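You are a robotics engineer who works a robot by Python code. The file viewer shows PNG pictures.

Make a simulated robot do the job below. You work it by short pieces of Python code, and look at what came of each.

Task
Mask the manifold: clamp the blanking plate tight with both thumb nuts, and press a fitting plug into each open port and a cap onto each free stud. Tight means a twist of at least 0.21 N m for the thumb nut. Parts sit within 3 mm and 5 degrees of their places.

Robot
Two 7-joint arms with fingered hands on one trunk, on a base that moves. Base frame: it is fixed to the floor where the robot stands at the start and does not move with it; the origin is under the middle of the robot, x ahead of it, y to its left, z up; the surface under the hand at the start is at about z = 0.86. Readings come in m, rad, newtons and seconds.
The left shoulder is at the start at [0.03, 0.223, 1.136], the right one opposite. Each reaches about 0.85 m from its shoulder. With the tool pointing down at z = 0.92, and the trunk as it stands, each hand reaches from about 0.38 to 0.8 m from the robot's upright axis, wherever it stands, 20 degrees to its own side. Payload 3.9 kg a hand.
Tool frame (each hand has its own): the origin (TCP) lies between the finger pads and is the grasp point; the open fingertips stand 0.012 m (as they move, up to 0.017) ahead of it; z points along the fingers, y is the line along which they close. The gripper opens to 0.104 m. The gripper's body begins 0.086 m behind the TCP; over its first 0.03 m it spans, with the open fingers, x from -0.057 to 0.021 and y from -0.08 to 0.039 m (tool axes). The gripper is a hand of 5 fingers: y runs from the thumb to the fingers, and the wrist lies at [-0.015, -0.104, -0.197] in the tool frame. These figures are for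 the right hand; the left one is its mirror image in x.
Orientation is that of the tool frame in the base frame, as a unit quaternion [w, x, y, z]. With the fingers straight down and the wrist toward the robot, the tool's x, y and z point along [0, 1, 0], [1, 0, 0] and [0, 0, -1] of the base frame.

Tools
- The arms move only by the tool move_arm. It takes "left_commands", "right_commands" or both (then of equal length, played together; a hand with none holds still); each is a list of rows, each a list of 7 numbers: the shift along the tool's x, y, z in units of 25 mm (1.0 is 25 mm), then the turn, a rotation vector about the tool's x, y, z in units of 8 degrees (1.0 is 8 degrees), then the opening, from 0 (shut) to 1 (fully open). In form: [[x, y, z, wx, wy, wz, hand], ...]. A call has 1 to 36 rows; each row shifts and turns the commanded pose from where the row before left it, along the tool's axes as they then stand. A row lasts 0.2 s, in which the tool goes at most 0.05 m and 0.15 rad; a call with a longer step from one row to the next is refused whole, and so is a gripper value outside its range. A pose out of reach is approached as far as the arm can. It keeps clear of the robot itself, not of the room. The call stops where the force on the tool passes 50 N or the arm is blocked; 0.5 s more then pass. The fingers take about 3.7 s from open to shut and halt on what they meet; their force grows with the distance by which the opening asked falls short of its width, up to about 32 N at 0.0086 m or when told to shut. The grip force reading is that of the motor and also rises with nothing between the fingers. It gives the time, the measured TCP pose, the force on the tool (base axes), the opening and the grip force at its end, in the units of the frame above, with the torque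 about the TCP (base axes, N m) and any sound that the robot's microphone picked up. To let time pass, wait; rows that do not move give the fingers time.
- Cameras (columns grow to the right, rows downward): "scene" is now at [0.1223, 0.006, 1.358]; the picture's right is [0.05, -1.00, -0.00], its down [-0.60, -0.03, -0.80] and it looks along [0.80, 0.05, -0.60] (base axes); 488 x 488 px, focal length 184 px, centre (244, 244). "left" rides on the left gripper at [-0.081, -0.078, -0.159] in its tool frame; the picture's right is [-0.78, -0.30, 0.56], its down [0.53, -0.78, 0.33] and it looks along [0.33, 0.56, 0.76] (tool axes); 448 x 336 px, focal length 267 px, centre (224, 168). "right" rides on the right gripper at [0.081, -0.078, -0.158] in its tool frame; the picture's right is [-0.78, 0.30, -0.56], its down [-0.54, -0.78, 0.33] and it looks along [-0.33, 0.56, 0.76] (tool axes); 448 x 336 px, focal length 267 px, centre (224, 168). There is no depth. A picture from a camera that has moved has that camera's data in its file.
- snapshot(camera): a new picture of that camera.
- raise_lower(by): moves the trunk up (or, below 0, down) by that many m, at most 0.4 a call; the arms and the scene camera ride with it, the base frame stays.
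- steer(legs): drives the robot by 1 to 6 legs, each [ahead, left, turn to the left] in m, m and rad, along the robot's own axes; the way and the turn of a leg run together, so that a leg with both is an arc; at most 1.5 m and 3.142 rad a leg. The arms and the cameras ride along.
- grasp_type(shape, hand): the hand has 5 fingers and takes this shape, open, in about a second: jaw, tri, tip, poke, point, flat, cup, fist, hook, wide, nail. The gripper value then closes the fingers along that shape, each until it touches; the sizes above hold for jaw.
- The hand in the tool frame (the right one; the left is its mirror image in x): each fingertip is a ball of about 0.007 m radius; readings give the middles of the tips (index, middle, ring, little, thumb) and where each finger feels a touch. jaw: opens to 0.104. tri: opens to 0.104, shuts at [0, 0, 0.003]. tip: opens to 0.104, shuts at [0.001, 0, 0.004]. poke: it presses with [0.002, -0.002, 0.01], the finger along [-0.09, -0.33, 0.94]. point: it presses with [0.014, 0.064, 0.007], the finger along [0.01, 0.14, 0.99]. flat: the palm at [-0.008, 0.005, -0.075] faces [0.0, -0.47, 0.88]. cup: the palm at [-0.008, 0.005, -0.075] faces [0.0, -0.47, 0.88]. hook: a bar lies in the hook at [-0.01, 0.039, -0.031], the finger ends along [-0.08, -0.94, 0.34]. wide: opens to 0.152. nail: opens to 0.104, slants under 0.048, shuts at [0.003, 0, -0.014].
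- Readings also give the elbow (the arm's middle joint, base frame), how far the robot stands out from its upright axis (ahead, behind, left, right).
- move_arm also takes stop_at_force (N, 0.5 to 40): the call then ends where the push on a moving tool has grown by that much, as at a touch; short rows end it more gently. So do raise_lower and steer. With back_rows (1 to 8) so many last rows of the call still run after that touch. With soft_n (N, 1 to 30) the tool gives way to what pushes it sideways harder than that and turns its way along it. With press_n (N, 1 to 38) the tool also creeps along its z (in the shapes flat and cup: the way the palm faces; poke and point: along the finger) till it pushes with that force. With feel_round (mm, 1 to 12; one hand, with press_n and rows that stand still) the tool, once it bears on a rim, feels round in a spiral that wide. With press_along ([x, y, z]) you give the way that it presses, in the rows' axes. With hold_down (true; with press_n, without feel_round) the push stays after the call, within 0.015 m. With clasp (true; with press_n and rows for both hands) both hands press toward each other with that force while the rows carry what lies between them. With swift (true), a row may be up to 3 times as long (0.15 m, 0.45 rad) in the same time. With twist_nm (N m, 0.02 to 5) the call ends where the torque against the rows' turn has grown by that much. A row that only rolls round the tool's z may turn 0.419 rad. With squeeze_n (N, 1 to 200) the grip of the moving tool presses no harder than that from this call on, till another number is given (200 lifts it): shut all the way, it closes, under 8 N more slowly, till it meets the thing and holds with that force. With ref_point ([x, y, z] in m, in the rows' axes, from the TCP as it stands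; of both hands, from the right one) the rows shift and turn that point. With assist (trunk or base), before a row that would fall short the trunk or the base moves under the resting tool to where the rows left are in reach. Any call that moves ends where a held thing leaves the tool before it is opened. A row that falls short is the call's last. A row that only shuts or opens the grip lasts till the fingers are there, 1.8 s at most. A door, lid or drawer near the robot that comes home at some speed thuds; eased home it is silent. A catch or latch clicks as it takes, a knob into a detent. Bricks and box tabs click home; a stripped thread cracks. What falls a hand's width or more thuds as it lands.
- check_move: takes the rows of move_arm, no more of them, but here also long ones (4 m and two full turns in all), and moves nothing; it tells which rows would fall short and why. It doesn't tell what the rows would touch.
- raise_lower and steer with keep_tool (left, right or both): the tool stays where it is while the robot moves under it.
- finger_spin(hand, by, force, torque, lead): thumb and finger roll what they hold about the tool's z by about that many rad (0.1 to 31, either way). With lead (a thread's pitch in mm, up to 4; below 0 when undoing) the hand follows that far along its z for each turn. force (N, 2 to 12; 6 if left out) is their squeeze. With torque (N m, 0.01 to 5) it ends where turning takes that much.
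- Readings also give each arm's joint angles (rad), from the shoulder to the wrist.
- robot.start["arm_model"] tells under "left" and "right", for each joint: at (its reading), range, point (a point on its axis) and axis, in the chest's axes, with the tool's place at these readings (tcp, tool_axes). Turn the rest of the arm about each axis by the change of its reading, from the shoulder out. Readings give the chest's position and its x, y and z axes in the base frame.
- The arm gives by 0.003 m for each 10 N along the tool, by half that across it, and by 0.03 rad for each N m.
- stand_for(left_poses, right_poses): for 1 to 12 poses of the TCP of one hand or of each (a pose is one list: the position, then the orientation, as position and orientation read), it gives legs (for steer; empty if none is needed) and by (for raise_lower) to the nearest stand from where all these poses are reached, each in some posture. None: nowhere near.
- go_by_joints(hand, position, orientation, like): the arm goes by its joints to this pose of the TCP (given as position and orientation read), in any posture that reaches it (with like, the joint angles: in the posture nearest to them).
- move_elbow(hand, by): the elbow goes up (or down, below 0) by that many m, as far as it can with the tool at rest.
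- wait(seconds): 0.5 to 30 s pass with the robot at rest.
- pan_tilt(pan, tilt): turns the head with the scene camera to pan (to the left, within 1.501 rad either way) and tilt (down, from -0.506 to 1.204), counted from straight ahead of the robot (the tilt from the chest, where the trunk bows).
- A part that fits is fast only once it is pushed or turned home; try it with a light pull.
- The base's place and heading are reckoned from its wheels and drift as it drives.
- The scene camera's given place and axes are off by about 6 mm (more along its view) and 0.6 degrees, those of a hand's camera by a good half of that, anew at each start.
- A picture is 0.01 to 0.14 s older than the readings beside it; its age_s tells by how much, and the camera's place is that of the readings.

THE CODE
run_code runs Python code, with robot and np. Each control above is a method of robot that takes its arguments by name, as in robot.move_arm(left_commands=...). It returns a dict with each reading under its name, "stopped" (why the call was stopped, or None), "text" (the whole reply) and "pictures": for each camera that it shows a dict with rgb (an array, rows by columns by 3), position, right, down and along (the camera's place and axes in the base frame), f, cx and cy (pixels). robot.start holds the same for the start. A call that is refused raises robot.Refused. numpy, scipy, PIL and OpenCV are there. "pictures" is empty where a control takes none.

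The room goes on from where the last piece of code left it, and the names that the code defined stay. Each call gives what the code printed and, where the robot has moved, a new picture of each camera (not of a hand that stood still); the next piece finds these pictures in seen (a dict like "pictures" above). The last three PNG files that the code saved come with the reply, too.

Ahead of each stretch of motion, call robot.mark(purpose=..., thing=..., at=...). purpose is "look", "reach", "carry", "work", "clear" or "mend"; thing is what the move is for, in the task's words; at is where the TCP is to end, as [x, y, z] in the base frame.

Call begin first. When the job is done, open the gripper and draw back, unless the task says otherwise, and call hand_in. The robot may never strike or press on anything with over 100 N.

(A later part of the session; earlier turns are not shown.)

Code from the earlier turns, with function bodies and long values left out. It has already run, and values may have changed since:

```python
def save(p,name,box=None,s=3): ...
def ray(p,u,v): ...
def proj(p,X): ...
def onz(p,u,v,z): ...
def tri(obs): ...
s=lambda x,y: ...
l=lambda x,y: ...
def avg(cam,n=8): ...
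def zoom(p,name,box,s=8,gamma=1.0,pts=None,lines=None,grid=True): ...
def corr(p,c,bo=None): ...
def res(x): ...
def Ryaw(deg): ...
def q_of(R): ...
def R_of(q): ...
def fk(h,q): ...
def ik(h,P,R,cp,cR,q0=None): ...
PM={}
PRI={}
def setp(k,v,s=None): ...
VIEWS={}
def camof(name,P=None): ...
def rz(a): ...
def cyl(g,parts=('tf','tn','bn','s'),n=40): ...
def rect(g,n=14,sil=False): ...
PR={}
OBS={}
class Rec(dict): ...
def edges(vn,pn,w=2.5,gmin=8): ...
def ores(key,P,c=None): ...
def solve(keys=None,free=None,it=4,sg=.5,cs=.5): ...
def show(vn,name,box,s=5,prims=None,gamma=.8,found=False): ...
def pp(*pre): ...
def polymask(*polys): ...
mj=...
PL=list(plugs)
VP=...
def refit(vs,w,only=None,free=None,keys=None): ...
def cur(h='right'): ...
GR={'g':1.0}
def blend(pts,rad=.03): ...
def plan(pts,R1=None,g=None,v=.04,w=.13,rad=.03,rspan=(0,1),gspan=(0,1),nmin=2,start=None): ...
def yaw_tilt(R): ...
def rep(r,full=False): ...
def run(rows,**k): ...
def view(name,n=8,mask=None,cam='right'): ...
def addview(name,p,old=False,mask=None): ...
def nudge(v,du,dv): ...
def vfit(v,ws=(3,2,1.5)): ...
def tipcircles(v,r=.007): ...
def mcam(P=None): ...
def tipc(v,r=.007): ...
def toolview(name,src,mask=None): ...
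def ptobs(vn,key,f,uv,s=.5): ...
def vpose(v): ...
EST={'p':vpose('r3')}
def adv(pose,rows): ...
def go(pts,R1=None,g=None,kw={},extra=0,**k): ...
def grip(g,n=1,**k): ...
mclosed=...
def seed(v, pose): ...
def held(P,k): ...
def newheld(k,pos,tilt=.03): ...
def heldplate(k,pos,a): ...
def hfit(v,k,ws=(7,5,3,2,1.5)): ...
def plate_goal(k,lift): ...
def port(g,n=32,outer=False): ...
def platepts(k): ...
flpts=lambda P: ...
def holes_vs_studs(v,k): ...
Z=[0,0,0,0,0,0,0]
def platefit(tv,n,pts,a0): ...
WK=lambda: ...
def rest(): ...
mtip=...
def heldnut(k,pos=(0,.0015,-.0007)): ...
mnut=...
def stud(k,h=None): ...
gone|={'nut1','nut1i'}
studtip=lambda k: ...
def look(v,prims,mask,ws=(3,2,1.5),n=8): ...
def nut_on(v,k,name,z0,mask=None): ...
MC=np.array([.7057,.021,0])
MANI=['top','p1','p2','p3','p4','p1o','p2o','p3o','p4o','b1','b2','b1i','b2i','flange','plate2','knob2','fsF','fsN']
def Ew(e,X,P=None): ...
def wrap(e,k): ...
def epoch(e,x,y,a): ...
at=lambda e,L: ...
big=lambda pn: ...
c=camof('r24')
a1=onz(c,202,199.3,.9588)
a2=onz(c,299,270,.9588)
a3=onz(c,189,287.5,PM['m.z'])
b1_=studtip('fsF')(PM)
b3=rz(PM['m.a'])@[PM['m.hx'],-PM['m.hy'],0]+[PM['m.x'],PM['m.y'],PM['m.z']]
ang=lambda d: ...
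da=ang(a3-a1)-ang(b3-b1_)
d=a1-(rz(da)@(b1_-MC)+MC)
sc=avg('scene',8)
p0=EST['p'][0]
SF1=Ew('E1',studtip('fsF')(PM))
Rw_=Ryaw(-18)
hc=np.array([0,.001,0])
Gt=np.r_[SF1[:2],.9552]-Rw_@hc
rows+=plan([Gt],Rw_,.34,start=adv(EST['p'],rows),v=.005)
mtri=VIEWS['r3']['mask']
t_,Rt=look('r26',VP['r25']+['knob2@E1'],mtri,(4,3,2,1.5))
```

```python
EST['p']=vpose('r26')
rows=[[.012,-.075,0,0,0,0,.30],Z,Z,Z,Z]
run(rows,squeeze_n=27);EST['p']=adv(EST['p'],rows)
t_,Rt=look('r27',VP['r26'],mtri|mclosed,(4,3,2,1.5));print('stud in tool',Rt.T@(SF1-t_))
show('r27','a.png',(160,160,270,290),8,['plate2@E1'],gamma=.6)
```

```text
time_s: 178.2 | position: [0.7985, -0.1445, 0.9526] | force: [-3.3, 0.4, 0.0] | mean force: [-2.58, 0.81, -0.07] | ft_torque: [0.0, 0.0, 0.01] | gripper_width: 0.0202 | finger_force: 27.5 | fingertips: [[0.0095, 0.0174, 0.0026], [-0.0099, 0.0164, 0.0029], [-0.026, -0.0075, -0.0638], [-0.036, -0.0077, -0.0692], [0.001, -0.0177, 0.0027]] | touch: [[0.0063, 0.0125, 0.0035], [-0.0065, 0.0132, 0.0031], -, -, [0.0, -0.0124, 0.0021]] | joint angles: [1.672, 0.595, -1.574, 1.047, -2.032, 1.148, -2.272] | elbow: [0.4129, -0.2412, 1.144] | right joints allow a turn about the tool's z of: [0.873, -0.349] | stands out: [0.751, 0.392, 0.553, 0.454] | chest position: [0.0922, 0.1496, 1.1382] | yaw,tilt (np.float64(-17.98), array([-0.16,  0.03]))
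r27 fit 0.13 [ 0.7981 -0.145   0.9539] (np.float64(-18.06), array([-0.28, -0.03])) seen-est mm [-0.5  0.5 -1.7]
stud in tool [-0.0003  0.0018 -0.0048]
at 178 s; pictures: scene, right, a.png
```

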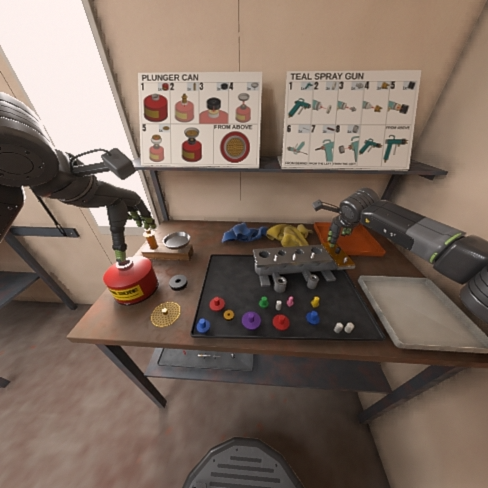

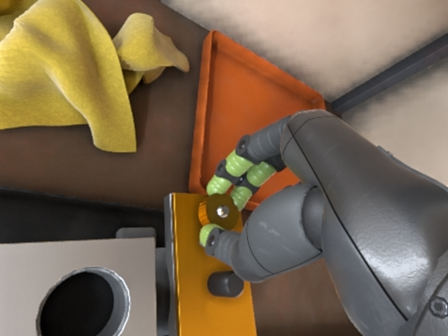

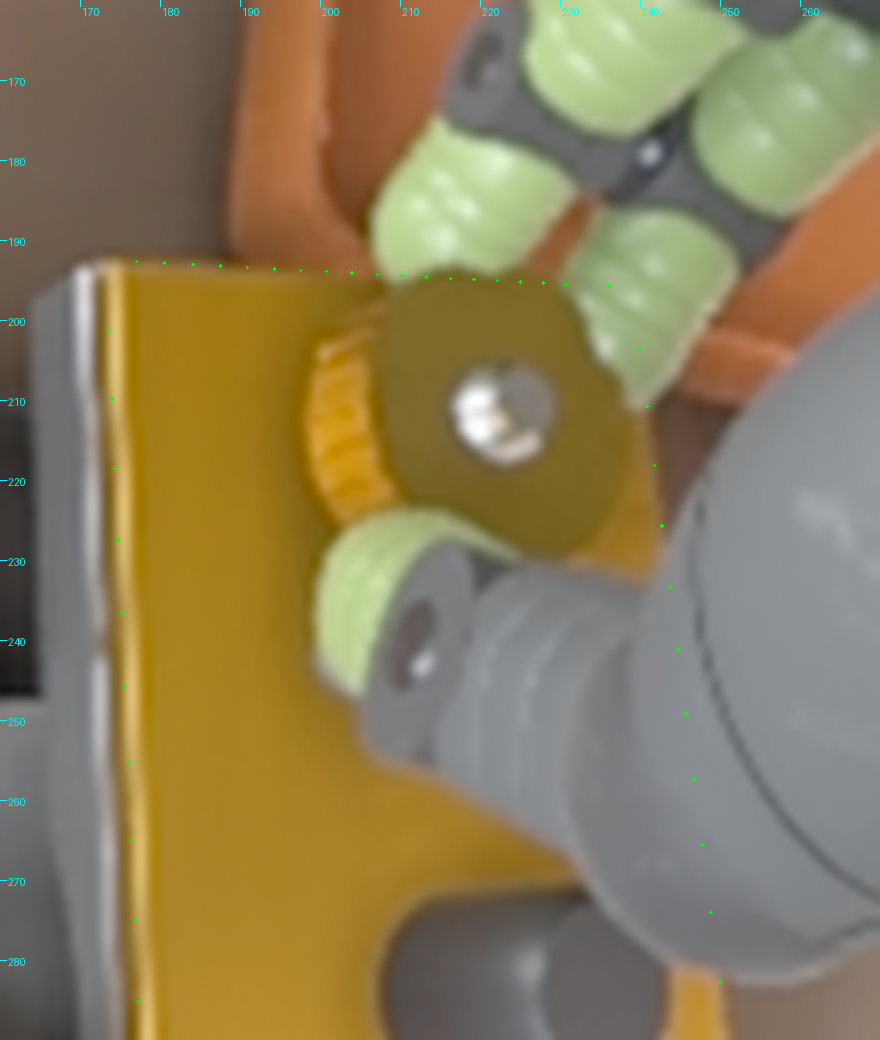

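```python
rows=[[0,0,0,0,0,2/8,0] for i in range(7)]
r=run(rows,twist_nm=.32,ref_point=[0,.0015,0]);EST['p']=cur()
t_,Rt=look('r28',VP['r26'],mtri|mclosed,(4,3,2,1.5));print('stud in tool',Rt.T@(SF1-t_))
show('r28','a.png',(160,160,270,290),8,['plate2@E1'],gamma=.6)
```

```text
time_s: 180.0 | position: [0.7987, -0.1424, 0.9526] | force: [1.6, 1.5, -1.9] | ft_torque: [-0.02, -0.06, 0.15] | gripper_width: 0.0195 | finger_force: 27.3 | fingertips: [[0.0103, 0.0171, 0.0028], [-0.0101, 0.0178, 0.0035], [-0.0248, -0.0043, -0.0661], [-0.0375, -0.0058, -0.0711], [-0.0031, -0.0157, 0.0026]] | touch: [[0.007, 0.0141, 0.0032], [-0.0081, 0.0131, 0.0028], -, -, [-0.0022, -0.0105, 0.0018]] | joint angles: [1.688, 0.538, -1.604, 1.021, -2.105, 1.272, -2.019] | elbow: [0.4251, -0.2268, 1.1493] | right joints allow a turn about the tool's z of: [0.698, -0.698] | stands out: [0.746, 0.391, 0.553, 0.439] | chest position: [0.0925, 0.1484, 1.1376] | yaw,tilt (np.float64(-31.59), array([-0.26, -0.01]))
r28 fit 0.13 [ 0.7982 -0.1434  0.9545] (np.float64(-31.56), array([-0.28, -0.03])) seen-est mm [-0.5 -1.   1.9]
stud in tool [-0.0012  0.0026 -0.0042]
at 180 s; pictures: scene, right, a.png
```

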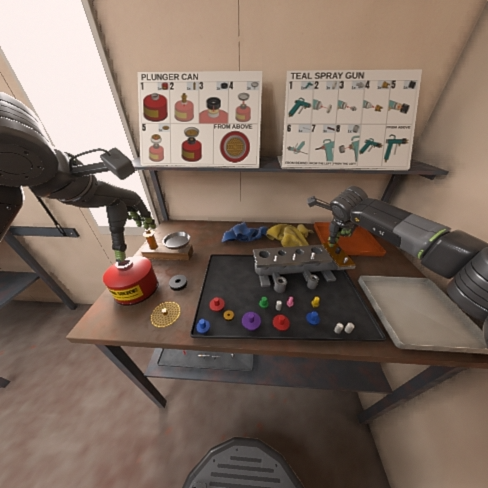

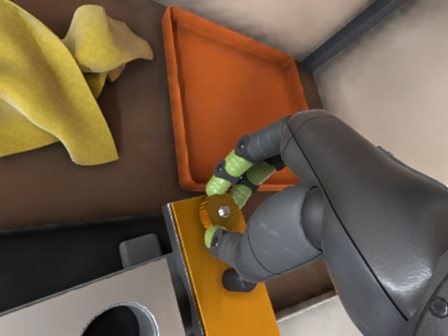

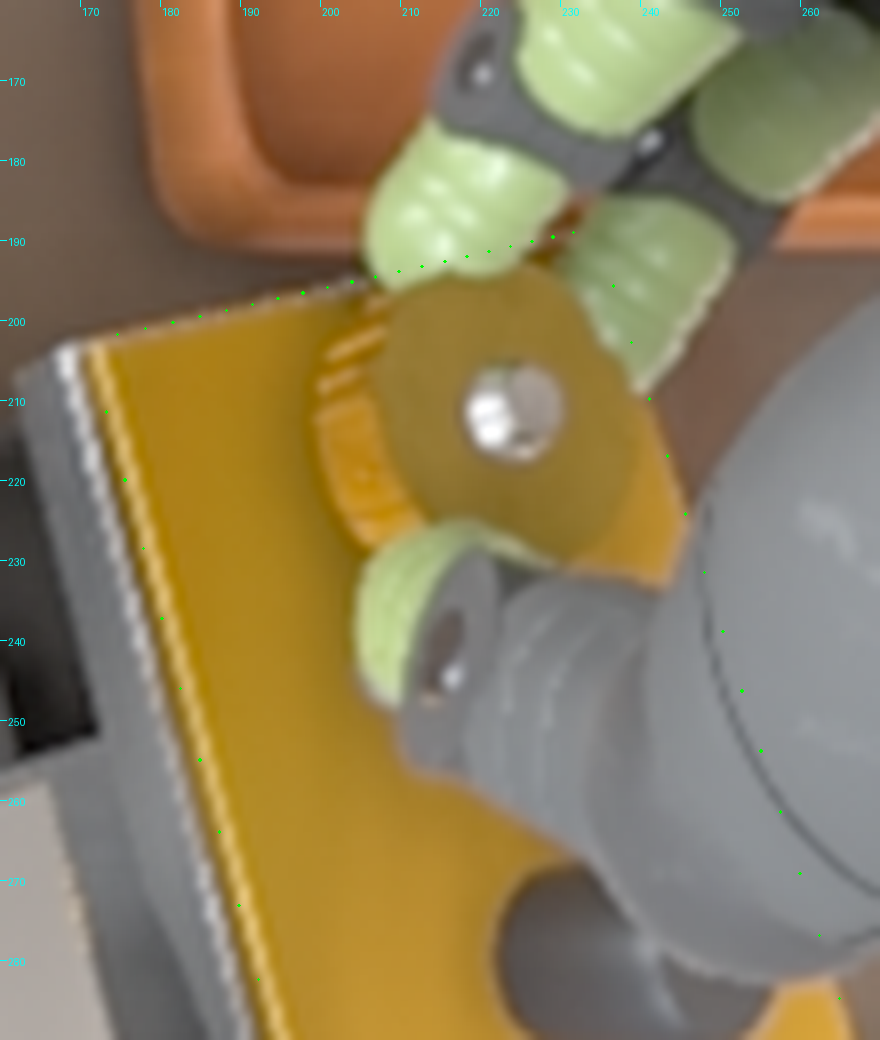

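```python
rows=[[0,0,0,0,0,2/8,0] for i in range(7)]
r=run(rows,twist_nm=.18,ref_point=[0,.009,0]);EST['p']=cur()
t_,Rt=look('r29',VP['r26'],mtri|mclosed,(4,3,2,1.5));print('stud in tool',Rt.T@(SF1-t_),'F tool',Rt.T@r['right_force'])
show('r29','a.png',(160,160,270,290),8,['plate2@E1'],gamma=.6)
```

```text
time_s: 182.8 | position: [0.7988, -0.1419, 0.9538] | force: [-0.3, -1.3, 0.5] | ft_torque: [0.01, 0.0, 0.32] | gripper_width: 0.0192 | finger_force: 27.2 | fingertips: [[0.0094, 0.0176, 0.0028], [-0.0105, 0.0179, 0.0039], [-0.0248, -0.0043, -0.0661], [-0.0375, -0.0058, -0.0711], [-0.0006, -0.016, 0.002]] | touch: [[0.0062, 0.015, 0.0038], [-0.0087, 0.0145, 0.0041], -, -, [0.0, -0.0117, 0.0019]] | joint angles: [1.695, 0.443, -1.625, 0.909, -2.135, 1.393, -1.826] | elbow: [0.4321, -0.1962, 1.1506] | right joints allow a turn about the tool's z of: [0.524, -0.873] | stands out: [0.744, 0.392, 0.553, 0.412] | chest position: [0.0918, 0.148, 1.1377] | yaw,tilt (np.float64(-45.33), array([-0.32, -0.13]))
r29 fit 0.12 [ 0.7979 -0.1436  0.9534] (np.float64(-45.44), array([-0.41, -0.15])) seen-est mm [-0.9 -1.7 -0.4]
stud in tool [-0.0003  0.0029 -0.0053] F tool [-1.1293  0.7142 -0.4946]
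at 183 s; pictures: scene, right, a.png
```

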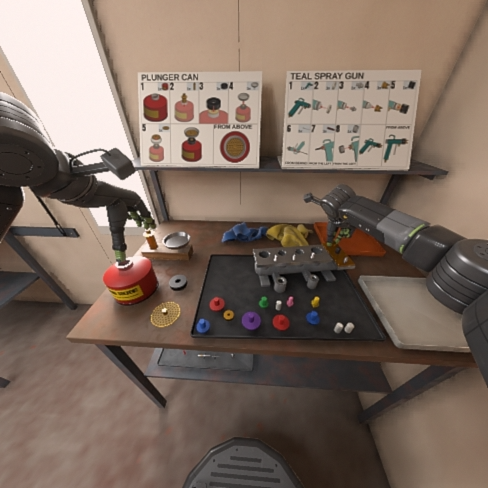

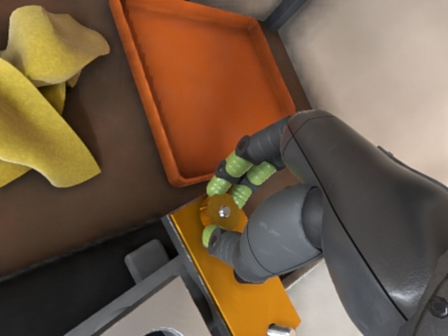

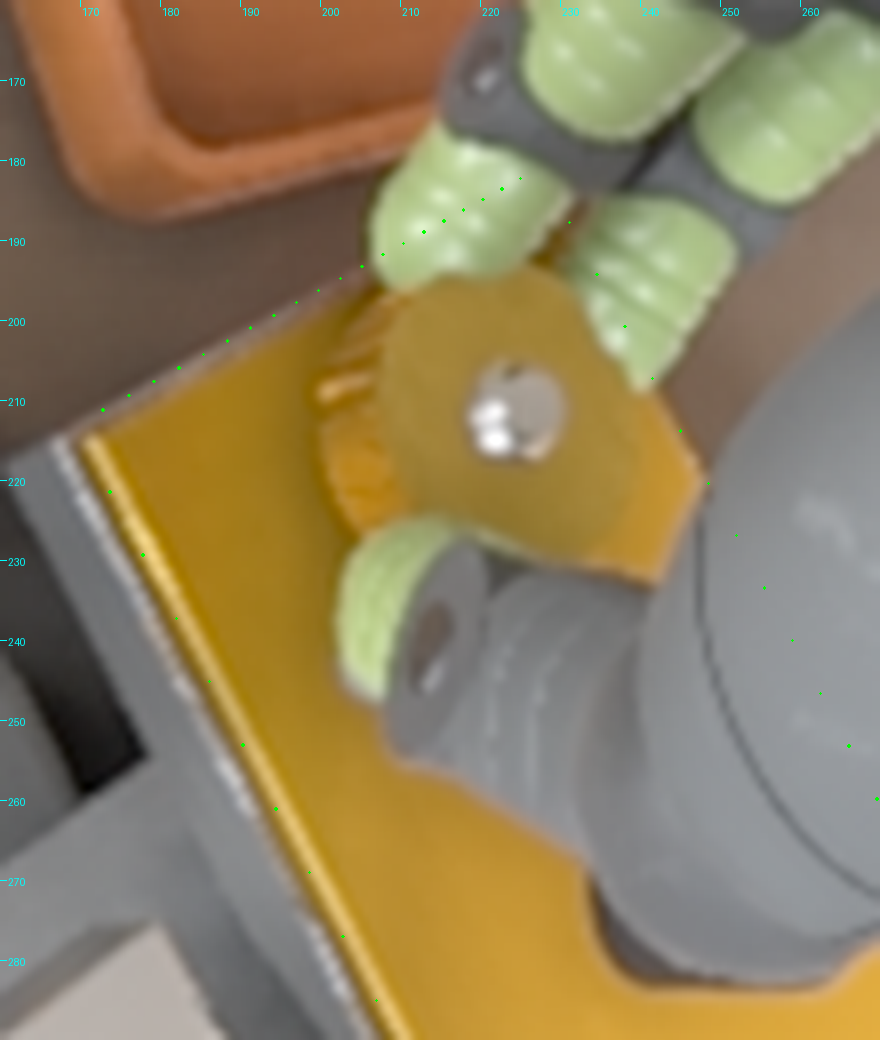

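```python
r=rep(robot.wait(seconds=.5))
assert r['right_ft_torque'][2]>.25
EST['p']=vpose('r29');p0=EST['p'][0]
robot.mark(purpose='clear',thing='thumb nut',at=[.69,.02,1.03])
rows=[[0,0,0,0,0,0,.36]];GR['g']=.36
rows+=plan([p0+[0,0,.078],[.69,.02,1.03]],Ryaw(-20),.6,start=EST['p'],rspan=(.2,1),gspan=(.2,1),v=.035,rad=.04)
run(rows);EST['p']=adv(EST['p'],rows)
robot.mark(purpose='reach',thing='thumb nut',at=[PM['nut3.x'],PM['nut3.y'],PM['nut.z']])
rep(robot.grasp_type(shape='tip',hand='right'));GR['g']=1
t_,Rt=look('r30',at('E1',['top','p1','p2','p3','p4','b1','b2','b1i','b2i']),VIEWS['r12']['mask'],(4,3,2,1.5))
show('r30','a.png',(0,100,300,336),4)
```

```text
time_s: 183.3 | position: [0.7999, -0.1401, 0.9554] | force: [9.7, 0.3, -1.6] | mean force: [-0.02, -0.28, -0.12] | ft_torque: [0.0, 0.09, 0.09] | gripper_width: 0.0192 | finger_force: 26.7 | fingertips: [[0.0072, 0.0149, 0.0039], [-0.0105, 0.0179, 0.0039], [-0.0248, -0.0043, -0.0661], [-0.0375, -0.0058, -0.0711], [0.0127, -0.0091, -0.0005]] | touch: [[0.0051, 0.0115, 0.003], [-0.0095, 0.0148, 0.0043], -, -, [0.0077, -0.006, -0.0008]] | joint angles: [1.695, 0.442, -1.625, 0.906, -2.136, 1.389, -1.826] | elbow: [0.4334, -0.1951, 1.1493] | stands out: [0.745, 0.391, 0.553, 0.411] | chest position: [0.0922, 0.148, 1.1377] | yaw,tilt (np.float64(-45.33), array([-0.11, -0.04]))
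Traceback (most recent call last):
  File "code50", line 3, in <module>
    assert r['right_ft_torque'][2]>.25
           ^^^^^^^^^^^^^^^^^^^^^^^^^^^
AssertionError
at 183 s; pictures: scene, right
```

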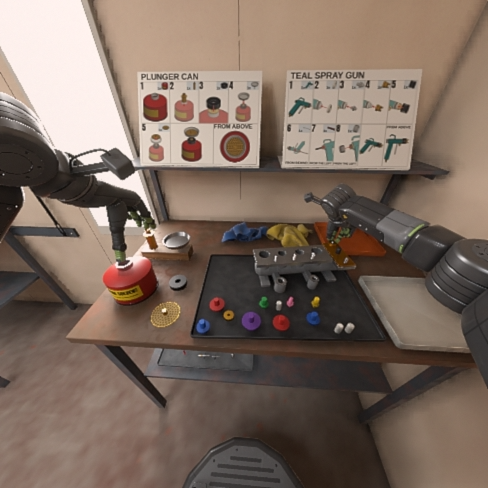

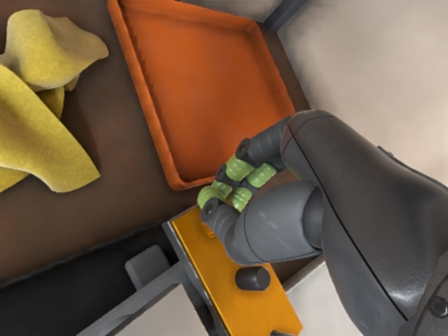

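```python
robot.mark(purpose='clear',thing='thumb nut',at=[.7999,-.1401,.9554])
grip(.38,1);EST['p']=cur()
view('r30',mask=mtri);seed('r30',EST['p'])
sc=avg('scene',8);addview('s30',sc)
for j in range(6): PM[f's30.v{j}']=PM[f's24.v{j}']
show('s30','b.png',(185,235,385,345),6,at('E1',['top','b1','b2'])+[k+'F' for k in PL])
show('r30','a.png',(110,150,310,336),5,at('E1',['top','plate2','knob2','nutF','fsF','fsN']))
```

```text
time_s: 186.4 | position: [0.8032, -0.1446, 0.9531] | force: [-0.2, -0.1, -0.3] | mean force: [1.87, -1.73, 0.73] | ft_torque: [-0.03, 0.03, -0.04] | gripper_width: 0.0403 | finger_force: 0.1 | fingertips: [[0.0097, 0.0262, 0.0037], [-0.0093, 0.0278, 0.0044], [-0.0254, -0.0077, -0.0556], [-0.0372, -0.0075, -0.0612], [0.0002, -0.0273, 0.003]] | joint angles: [1.691, 0.435, -1.625, 0.881, -2.136, 1.386, -1.831] | elbow: [0.4338, -0.1927, 1.1514] | right joints allow a turn about the tool's z of: [0.349, -0.873] | stands out: [0.752, 0.392, 0.553, 0.408] | chest position: [0.0917, 0.1483, 1.1377] | yaw,tilt (np.float64(-46.06), array([-0.11, -0.04]))
at 186 s; pictures: scene, right, b.png, a.png
```

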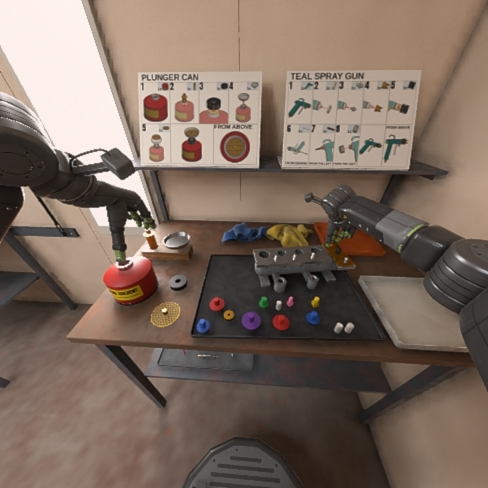

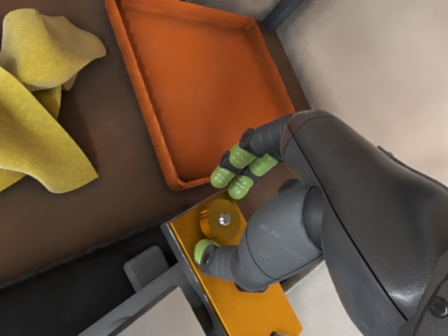

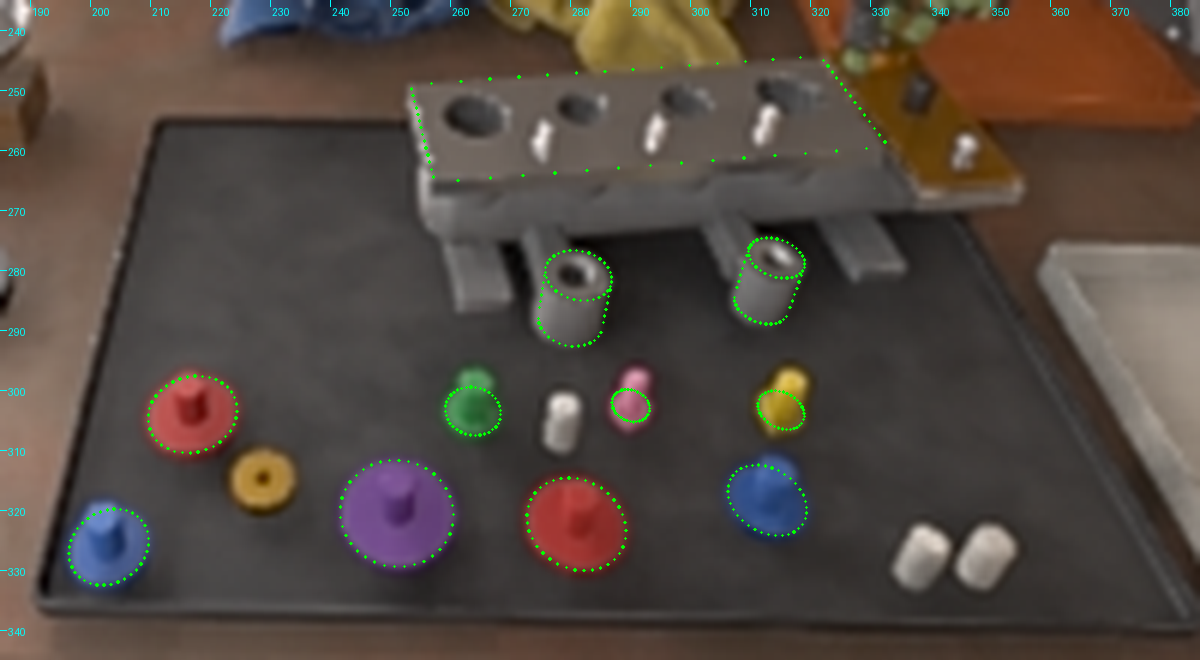

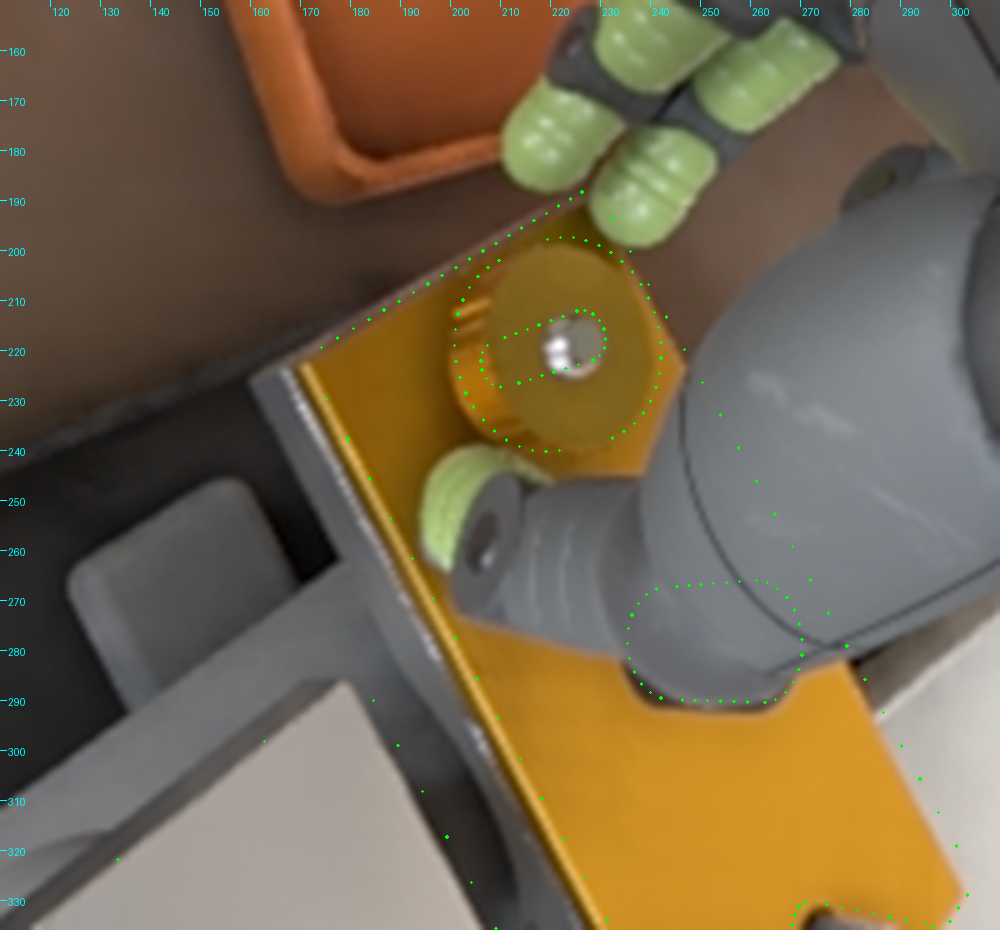

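```python
EST['p']=(cur()[0]+[0,0,.001],cur()[1]);p0=EST['p'][0]
go([p0+[0,0,.078],[.69,.02,1.03]],Ryaw(-20),.6,rspan=(.2,1),gspan=(.2,1),v=.035,rad=.04)
robot.mark(purpose='reach',thing='thumb nut',at=[PM['nut3.x'],PM['nut3.y'],PM['nut.z']])
rep(robot.grasp_type(shape='tip',hand='right'));GR['g']=1
epoch('E2',PM['E1.x'],PM['E1.y'],PM['E1.a']);EST['p']=cur()
t_,Rt=look('r31',at('E2',['top','p1','p2','p3','p4','b1','b2','b1i','b2i']),VIEWS['r12']['mask'],(4,3,2,1.5))
show('r31','a.png',(0,100,300,336),4)
```

```text
time_s: 188.8 | position: [0.687, 0.0236, 1.0298] | force: [-0.4, -0.2, 0.2] | ft_torque: [0.0, 0.0, 0.01] | gripper_width: 0.06 | finger_force: 0.1 | fingertips: [[0.0084, 0.0382, 0.004], [-0.008, 0.0382, 0.0041], [-0.0254, -0.0077, -0.0556], [-0.0372, -0.0075, -0.0612], [-0.0001, -0.039, 0.0029]] | joint angles: [1.833, 0.497, -1.553, 1.562, -2.04, 1.569, -1.747] | elbow: [0.4231, -0.2129, 1.1959] | right joints allow a turn about the tool's z of: [1.571, -1.047] | stands out: [0.652, 0.392, 0.553, 0.426] | chest position: [0.0916, 0.1492, 1.1361] | yaw,tilt (np.float64(-19.95), array([0.03, 0.16]))
  est [0.69 0.02 1.03] read-est mm [-3.   3.6 -0.2]
time_s: 189.7 | position: [0.6869, 0.0234, 1.0298] | force: [0.1, -0.2, 0.4] | ft_torque: [-0.03, 0.0, -0.02] | gripper_width: 0.0972 | finger_force: 0.1 | fingertips: [[0.0004, 0.0562, 0.0027], [-0.0088, -0.0026, -0.0419], [-0.0254, -0.0077, -0.0556], [-0.0372, -0.0075, -0.0612], [0.0003, -0.0595, 0.0024]] | joint angles: [1.833, 0.497, -1.553, 1.562, -2.039, 1.569, -1.747] | elbow: [0.4231, -0.2129, 1.1959] | stands out: [0.651, 0.392, 0.553, 0.426] | chest position: [0.0916, 0.1492, 1.1361] | yaw,tilt (np.float64(-19.95), array([-0.04,  0.25]))
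r31 fit 0.26 [0.6874 0.0213 1.0302] (np.float64(-19.63), array([-0.14,  0.1 ])) seen-est mm [ 0.5 -2.1  0.4]
at 191 s; pictures: scene, right, a.png
```

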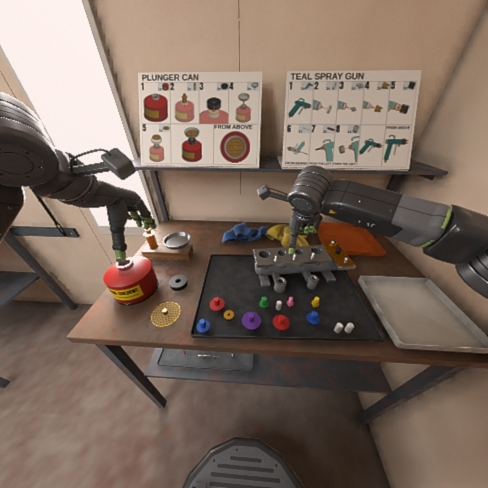

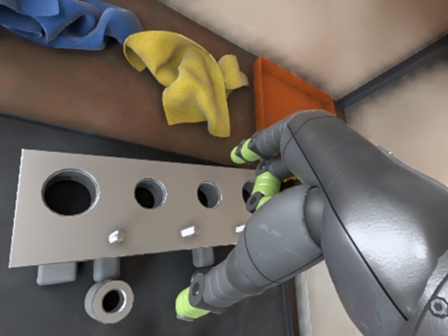

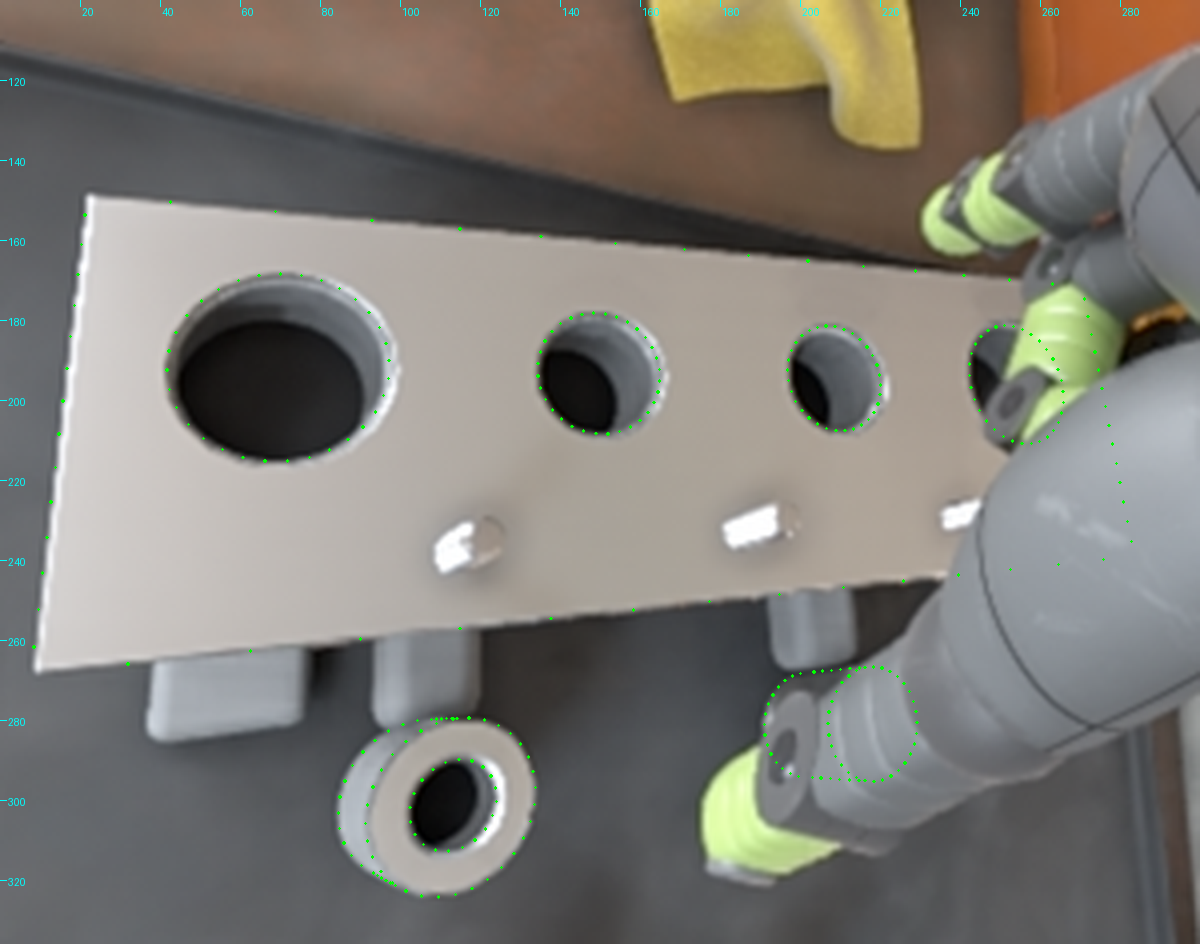

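```python
VP['r31']=at('E2',['top','p1','p2','p3','b1','b1i'])
for k in ('b2@E2','b2i@E2','p4@E2'): OBS.pop(('r31',k),None)
VP['r30']=at('E2',['top','plate2','nutF']);vfit('r30')
solve(WK());pp('E1','E2')
EST['p']=(vpose('r31')[0],Ryaw(-20))
N=np.array([PM['nut3.x'],PM['nut3.y'],PM['nut.z']])
go([N+[.02,-.02,.125],N+[0,0,.026]],Ryaw(0),.42,rad=.07,rspan=(0,.85),gspan=(0,.85),v=.03,extra=1)
nutv=['redLF','redLS','blueLF','blueLS','purpleF','greenF']
t_,Rt=look('r32',nutv,mtip,(4,3,2,1.5));print('nut in tool',Rt.T@(N-t_))
show('r32','a.png',(60,60,360,336),4,nutv+['nut3','nut3i'])
```

```text
E1.x=6.8(0.4)  E1.y=-1.6(0.4)  E1.a=56.0(1.2)
E2.x=6.7(0.8)  E2.y=-1.0(0.8)  E2.a=48.3(2.0)
time_s: 196.6 | position: [0.5184, 0.2158, 0.9068] | force: [0.3, 0.1, 0.1] | ft_torque: [0.01, -0.01, 0.0] | gripper_width: 0.0405 | finger_force: 0.0 | fingertips: [[0.0004, 0.0277, 0.0042], [-0.0084, -0.0046, -0.0475], [-0.0249, -0.0071, -0.0548], [-0.0359, -0.008, -0.0624], [-0.0001, -0.0296, 0.0034]] | joint angles: [1.672, 0.14, -1.695, 1.923, -2.211, 1.597, -1.323] | elbow: [0.4564, -0.1004, 1.1451] | right joints allow a turn about the tool's z of: [5.236, -1.222] | stands out: [0.503, 0.392, 0.554, 0.309] | chest position: [0.0905, 0.1503, 1.1376] | yaw,tilt (np.float64(0.16), array([-0.16,  0.16]))
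  est [0.5206 0.2146 0.9056] read-est mm [-2.2  1.2  1.2]
r32 fit 0.35 [0.5169 0.2157 0.9076] (np.float64(-0.1), array([-0.19,  0.29])) seen-est mm [-3.7  1.1  2. ]
nut in tool [-0.0012  0.0038  0.028 ]
at 197 s; pictures: scene, right, a.png
```

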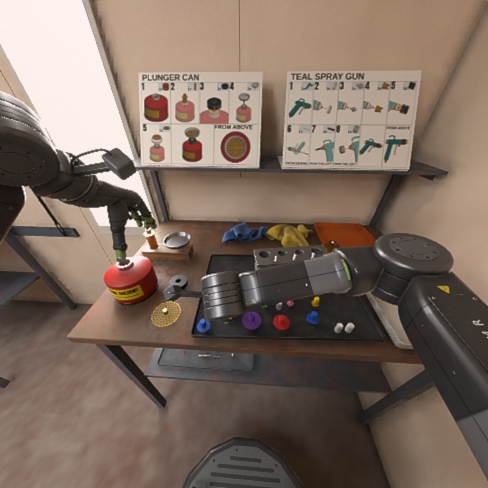

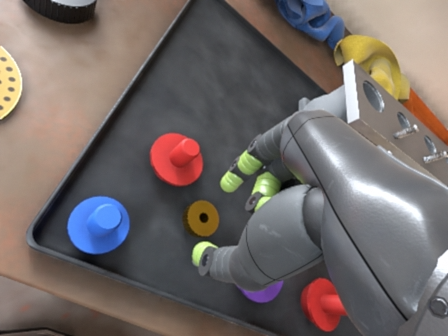

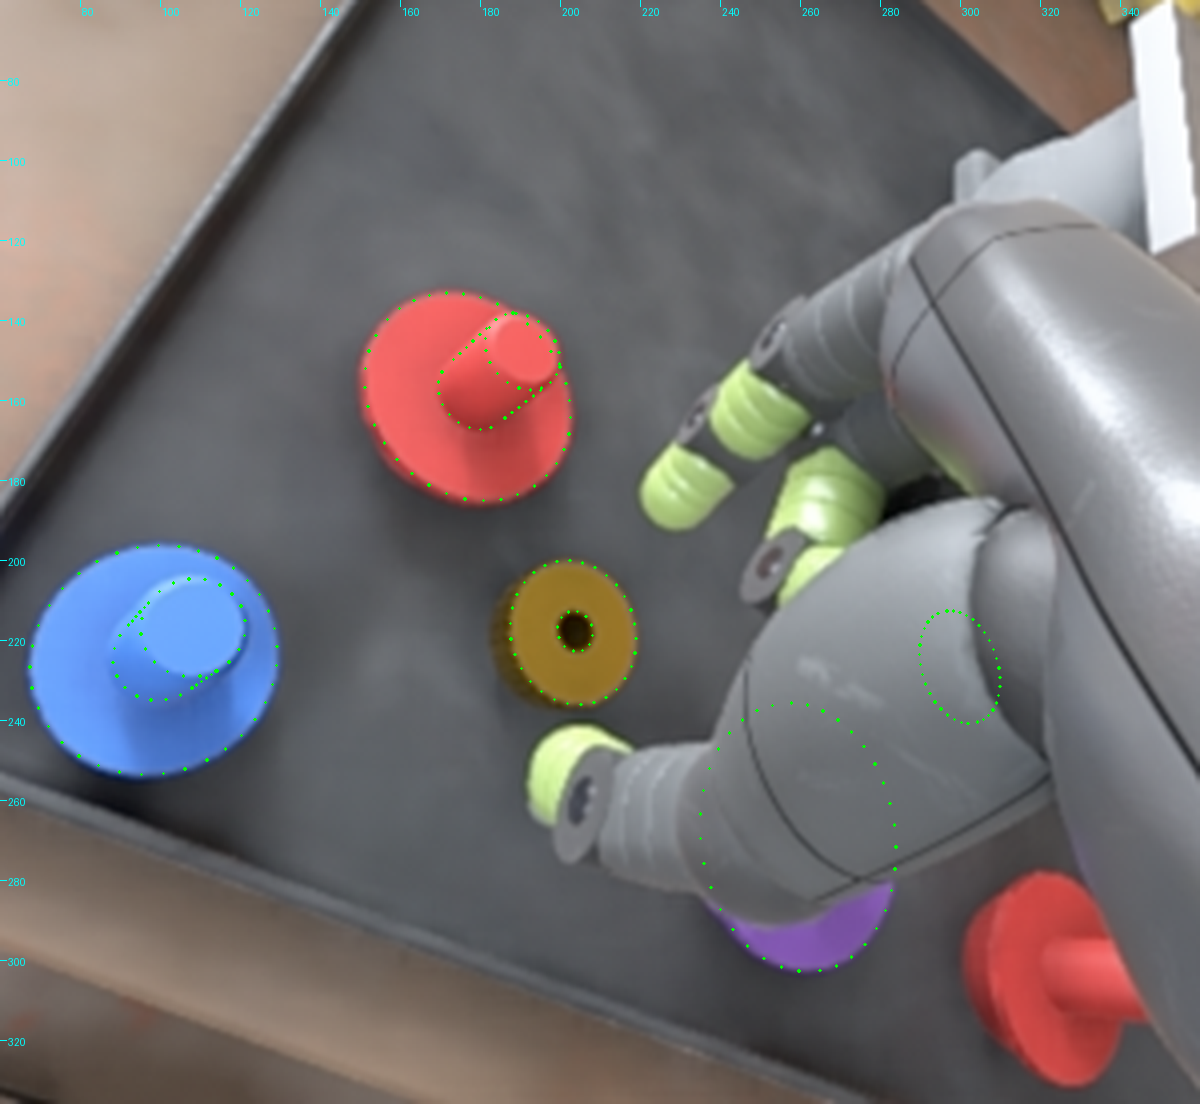

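```python
nutv=['redLF','redLS','blueLF','blueLS','purpleF']
VP['r32']=nutv+['nut3','nut3i'];vfit('r32',(1.5,))
EST['p']=vpose('r32');Rn=Ryaw(0);G=N-Rn@[0,.001,0]+[0,0,-.0007]
go([G+[0,0,.014],G],Rn,.38,v=.005,gspan=(0,.3),kw=dict(stop_at_force=3),extra=1)
t_,Rt=look('r33',nutv+['nut3i'],mtip|mclosed);o=Rt.T@(N-t_);print('nut in tool',o)
assert np.abs(o).max()<.004
EST['p']=(t_,Rt);d=(o-[0,.001,-.0007])*.85/.025
rows=[[*map(float,d),0,0,0,.34],Z,Z]
run(rows,squeeze_n=6);EST['p']=adv(EST['p'],rows)
t_,Rt=look('r34',nutv,mtip|mclosed);print('nut in tool',Rt.T@(N-t_))
toolview('T34','r34',mnut);heldnut('h34');VP['T34']=['h34','h34i'];PRI['h34.z']=((Rt.T@(N-t_))[2],.0003);print(hfit('T34','h34',(3,2,1.5)));pp('h34')
show('T34','b.png',(175,170,260,260),10,gamma=.6)
```

```text
time_s: 198.6 | position: [0.5202, 0.2133, 0.8782] | force: [-0.2, 0.2, 0.1] | ft_torque: [-0.01, 0.01, -0.03] | gripper_width: 0.0373 | finger_force: 0.1 | fingertips: [[-0.0005, 0.0261, 0.0042], [-0.0084, -0.0046, -0.0475], [-0.0249, -0.0071, -0.0548], [-0.0359, -0.008, -0.0624], [-0.0005, -0.0286, 0.0034]] | joint angles: [1.614, 0.136, -1.737, 1.904, -2.278, 1.576, -1.318] | elbow: [0.4575, -0.0974, 1.1271] | right joints allow a turn about the tool's z of: [4.887, -1.222] | stands out: [0.503, 0.392, 0.554, 0.309] | chest position: [0.0904, 0.1504, 1.1381] | yaw,tilt (np.float64(0.16), array([-0.16, -0.49]))
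  est [0.5196 0.2146 0.8789] read-est mm [ 0.6 -1.3 -0.7]
r33 fit 0.36 [0.5196 0.2136 0.8787] (np.float64(-0.11), array([-0.31, -0.21])) seen-est mm [-0.1 -1.1 -0.2]
nut in tool [ 0.0011  0.0011 -0.0009]
time_s: 200.4 | position: [0.5203, 0.2132, 0.8783] | force: [-0.6, -0.1, 0.7] | mean force: [-0.22, -0.36, 0.04] | ft_torque: [0.01, 0.0, 0.04] | gripper_width: 0.0229 | finger_force: 6.4 | fingertips: [[-0.0003, 0.0173, 0.0041], [-0.0088, -0.0037, -0.0532], [-0.0251, -0.0073, -0.0607], [-0.0364, -0.0081, -0.0663], [0.0003, -0.022, 0.0023]] | touch: [[0.0019, 0.0133, 0.0038], -, -, -, [0.002, -0.0147, 0.0026]] | joint angles: [1.616, 0.138, -1.737, 1.904, -2.278, 1.576, -1.318] | elbow: [0.4575, -0.0974, 1.1271] | right joints allow a turn about the tool's z of: [4.887, -1.222] | stands out: [0.503, 0.392, 0.554, 0.309] | chest position: [0.0904, 0.1503, 1.1381] | yaw,tilt (np.float64(0.16), array([-0.16, -0.49]))
r34 fit 0.36 [0.5197 0.2136 0.8788] (np.float64(-0.08), array([-0.28, -0.2 ])) seen-est mm [ 0.  -0.9 -0. ]
nut in tool [ 0.0011  0.001  -0.0008]
0.153068364029772
h34.x=1.6(0.2)  h34.y=-0.8(0.2)  h34.z=-0.7(0.3)  h34.rx=32.3(18.5)  h34.ry=1.7(14.8)
at 200 s; pictures: scene, right, b.png
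```

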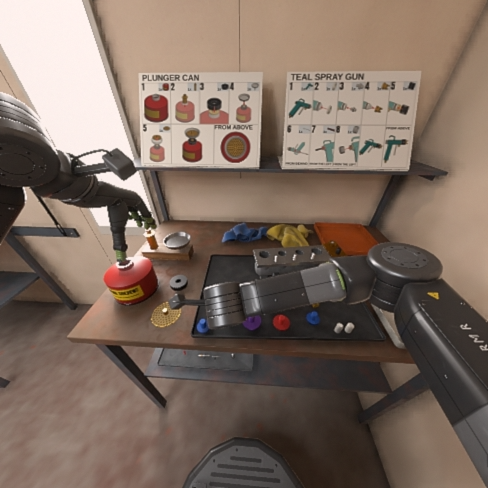

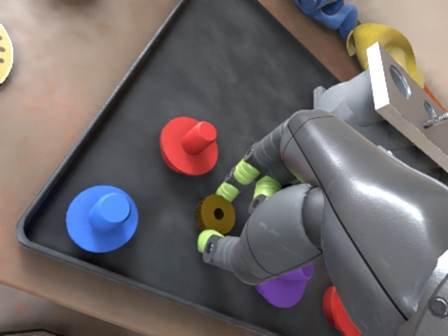

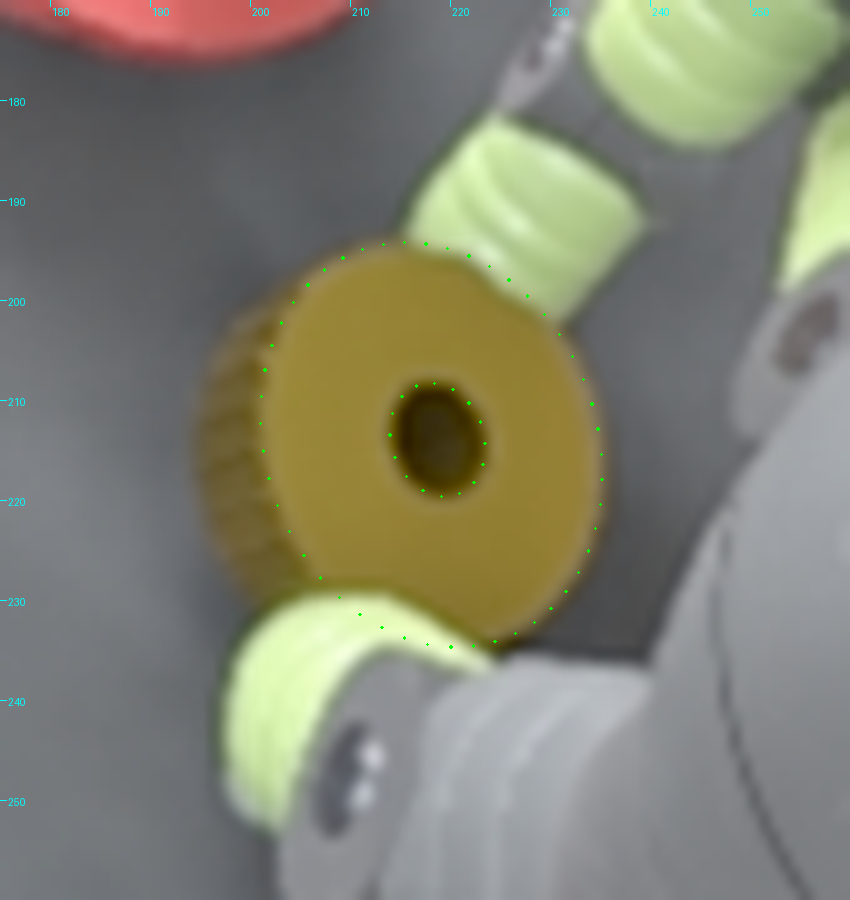

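```python
gone|={'nut3','nut3i'}
SN=Ew('E2',studtip('fsN')(PM));print(SN)
EST['p']=vpose('r34');p0=EST['p'][0];Rn=Ryaw(-30);hn=np.array([PM['h34.x'],PM['h34.y'],PM['h34.z']]);B=SN-Rn@hn
robot.mark(purpose='carry',thing='thumb nut',at=[float(x) for x in B])
go([p0+[0,0,.085],[.57,.10,1.01],B+[-.015,.012,.065],B+[0,0,.024]],Rn,0,rad=.05,rspan=(.15,.9),v=.03,extra=2)
flv=at('E2',['top','p4','plate2','knob2','nutF'])
t_,Rt=look('r35',flv,VIEWS['r17']['mask'],(5,4,3,2,1.5));print('stud in tool',Rt.T@(SN-t_))
toolview('T35','r35',mnut);heldnut('h35',hn);VP['T35']=['h35','h35i'];PRI['h35.z']=(hn[2],.0003);print(hfit('T35','h35',(3,2,1.5)));pp('h35')
show('r35','a.png',(80,100,280,300),5,flv+['fsN@E2']);show('T35','b.png',(175,170,260,260),10,gamma=.6)
```

```text
[ 0.7042 -0.1616  0.9587]
time_s: 205.7 | position: [0.7059, -0.1628, 0.9825] | force: [-0.6, 0.7, 0.0] | mean force: [0.0, 0.09, -0.72] | ft_torque: [-0.03, 0.03, -0.03] | gripper_width: 0.0216 | finger_force: 5.7 | fingertips: [[-0.0003, 0.0173, 0.0041], [-0.008, -0.0026, -0.0592], [-0.0249, -0.0044, -0.0662], [-0.0375, -0.004, -0.0718], [-0.0002, -0.02, 0.0035]] | touch: [[0.0013, 0.0126, 0.0037], -, -, -, [0.0021, -0.0148, 0.0031]] | joint angles: [1.747, 0.841, -1.59, 1.546, -2.117, 1.414, -1.883] | elbow: [0.3636, -0.306, 1.1589] | right joints allow a turn about the tool's z of: [1.745, -0.873] | stands out: [0.649, 0.392, 0.553, 0.522] | chest position: [0.0904, 0.147, 1.1385] | yaw,tilt (np.float64(-29.59), array([ 0.41, -0.03]))
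  est [ 0.7041 -0.1633  0.982 ] read-est mm [1.8 0.5 0.5]
r35 fit 0.19 [ 0.707  -0.1622  0.984 ] (np.float64(-29.87), array([0.27, 0.12])) seen-est mm [2.9 1.1 2. ]
stud in tool [-0.0009 -0.0028  0.0253]
0.2710592430445534
h35.x=2.1(0.2)  h35.y=-0.7(0.2)  h35.z=-0.7(0.3)  h35.rx=53.4(22.3)  h35.ry=-8.7(23.3)
at 206 s; pictures: scene, right, a.png, b.png
```

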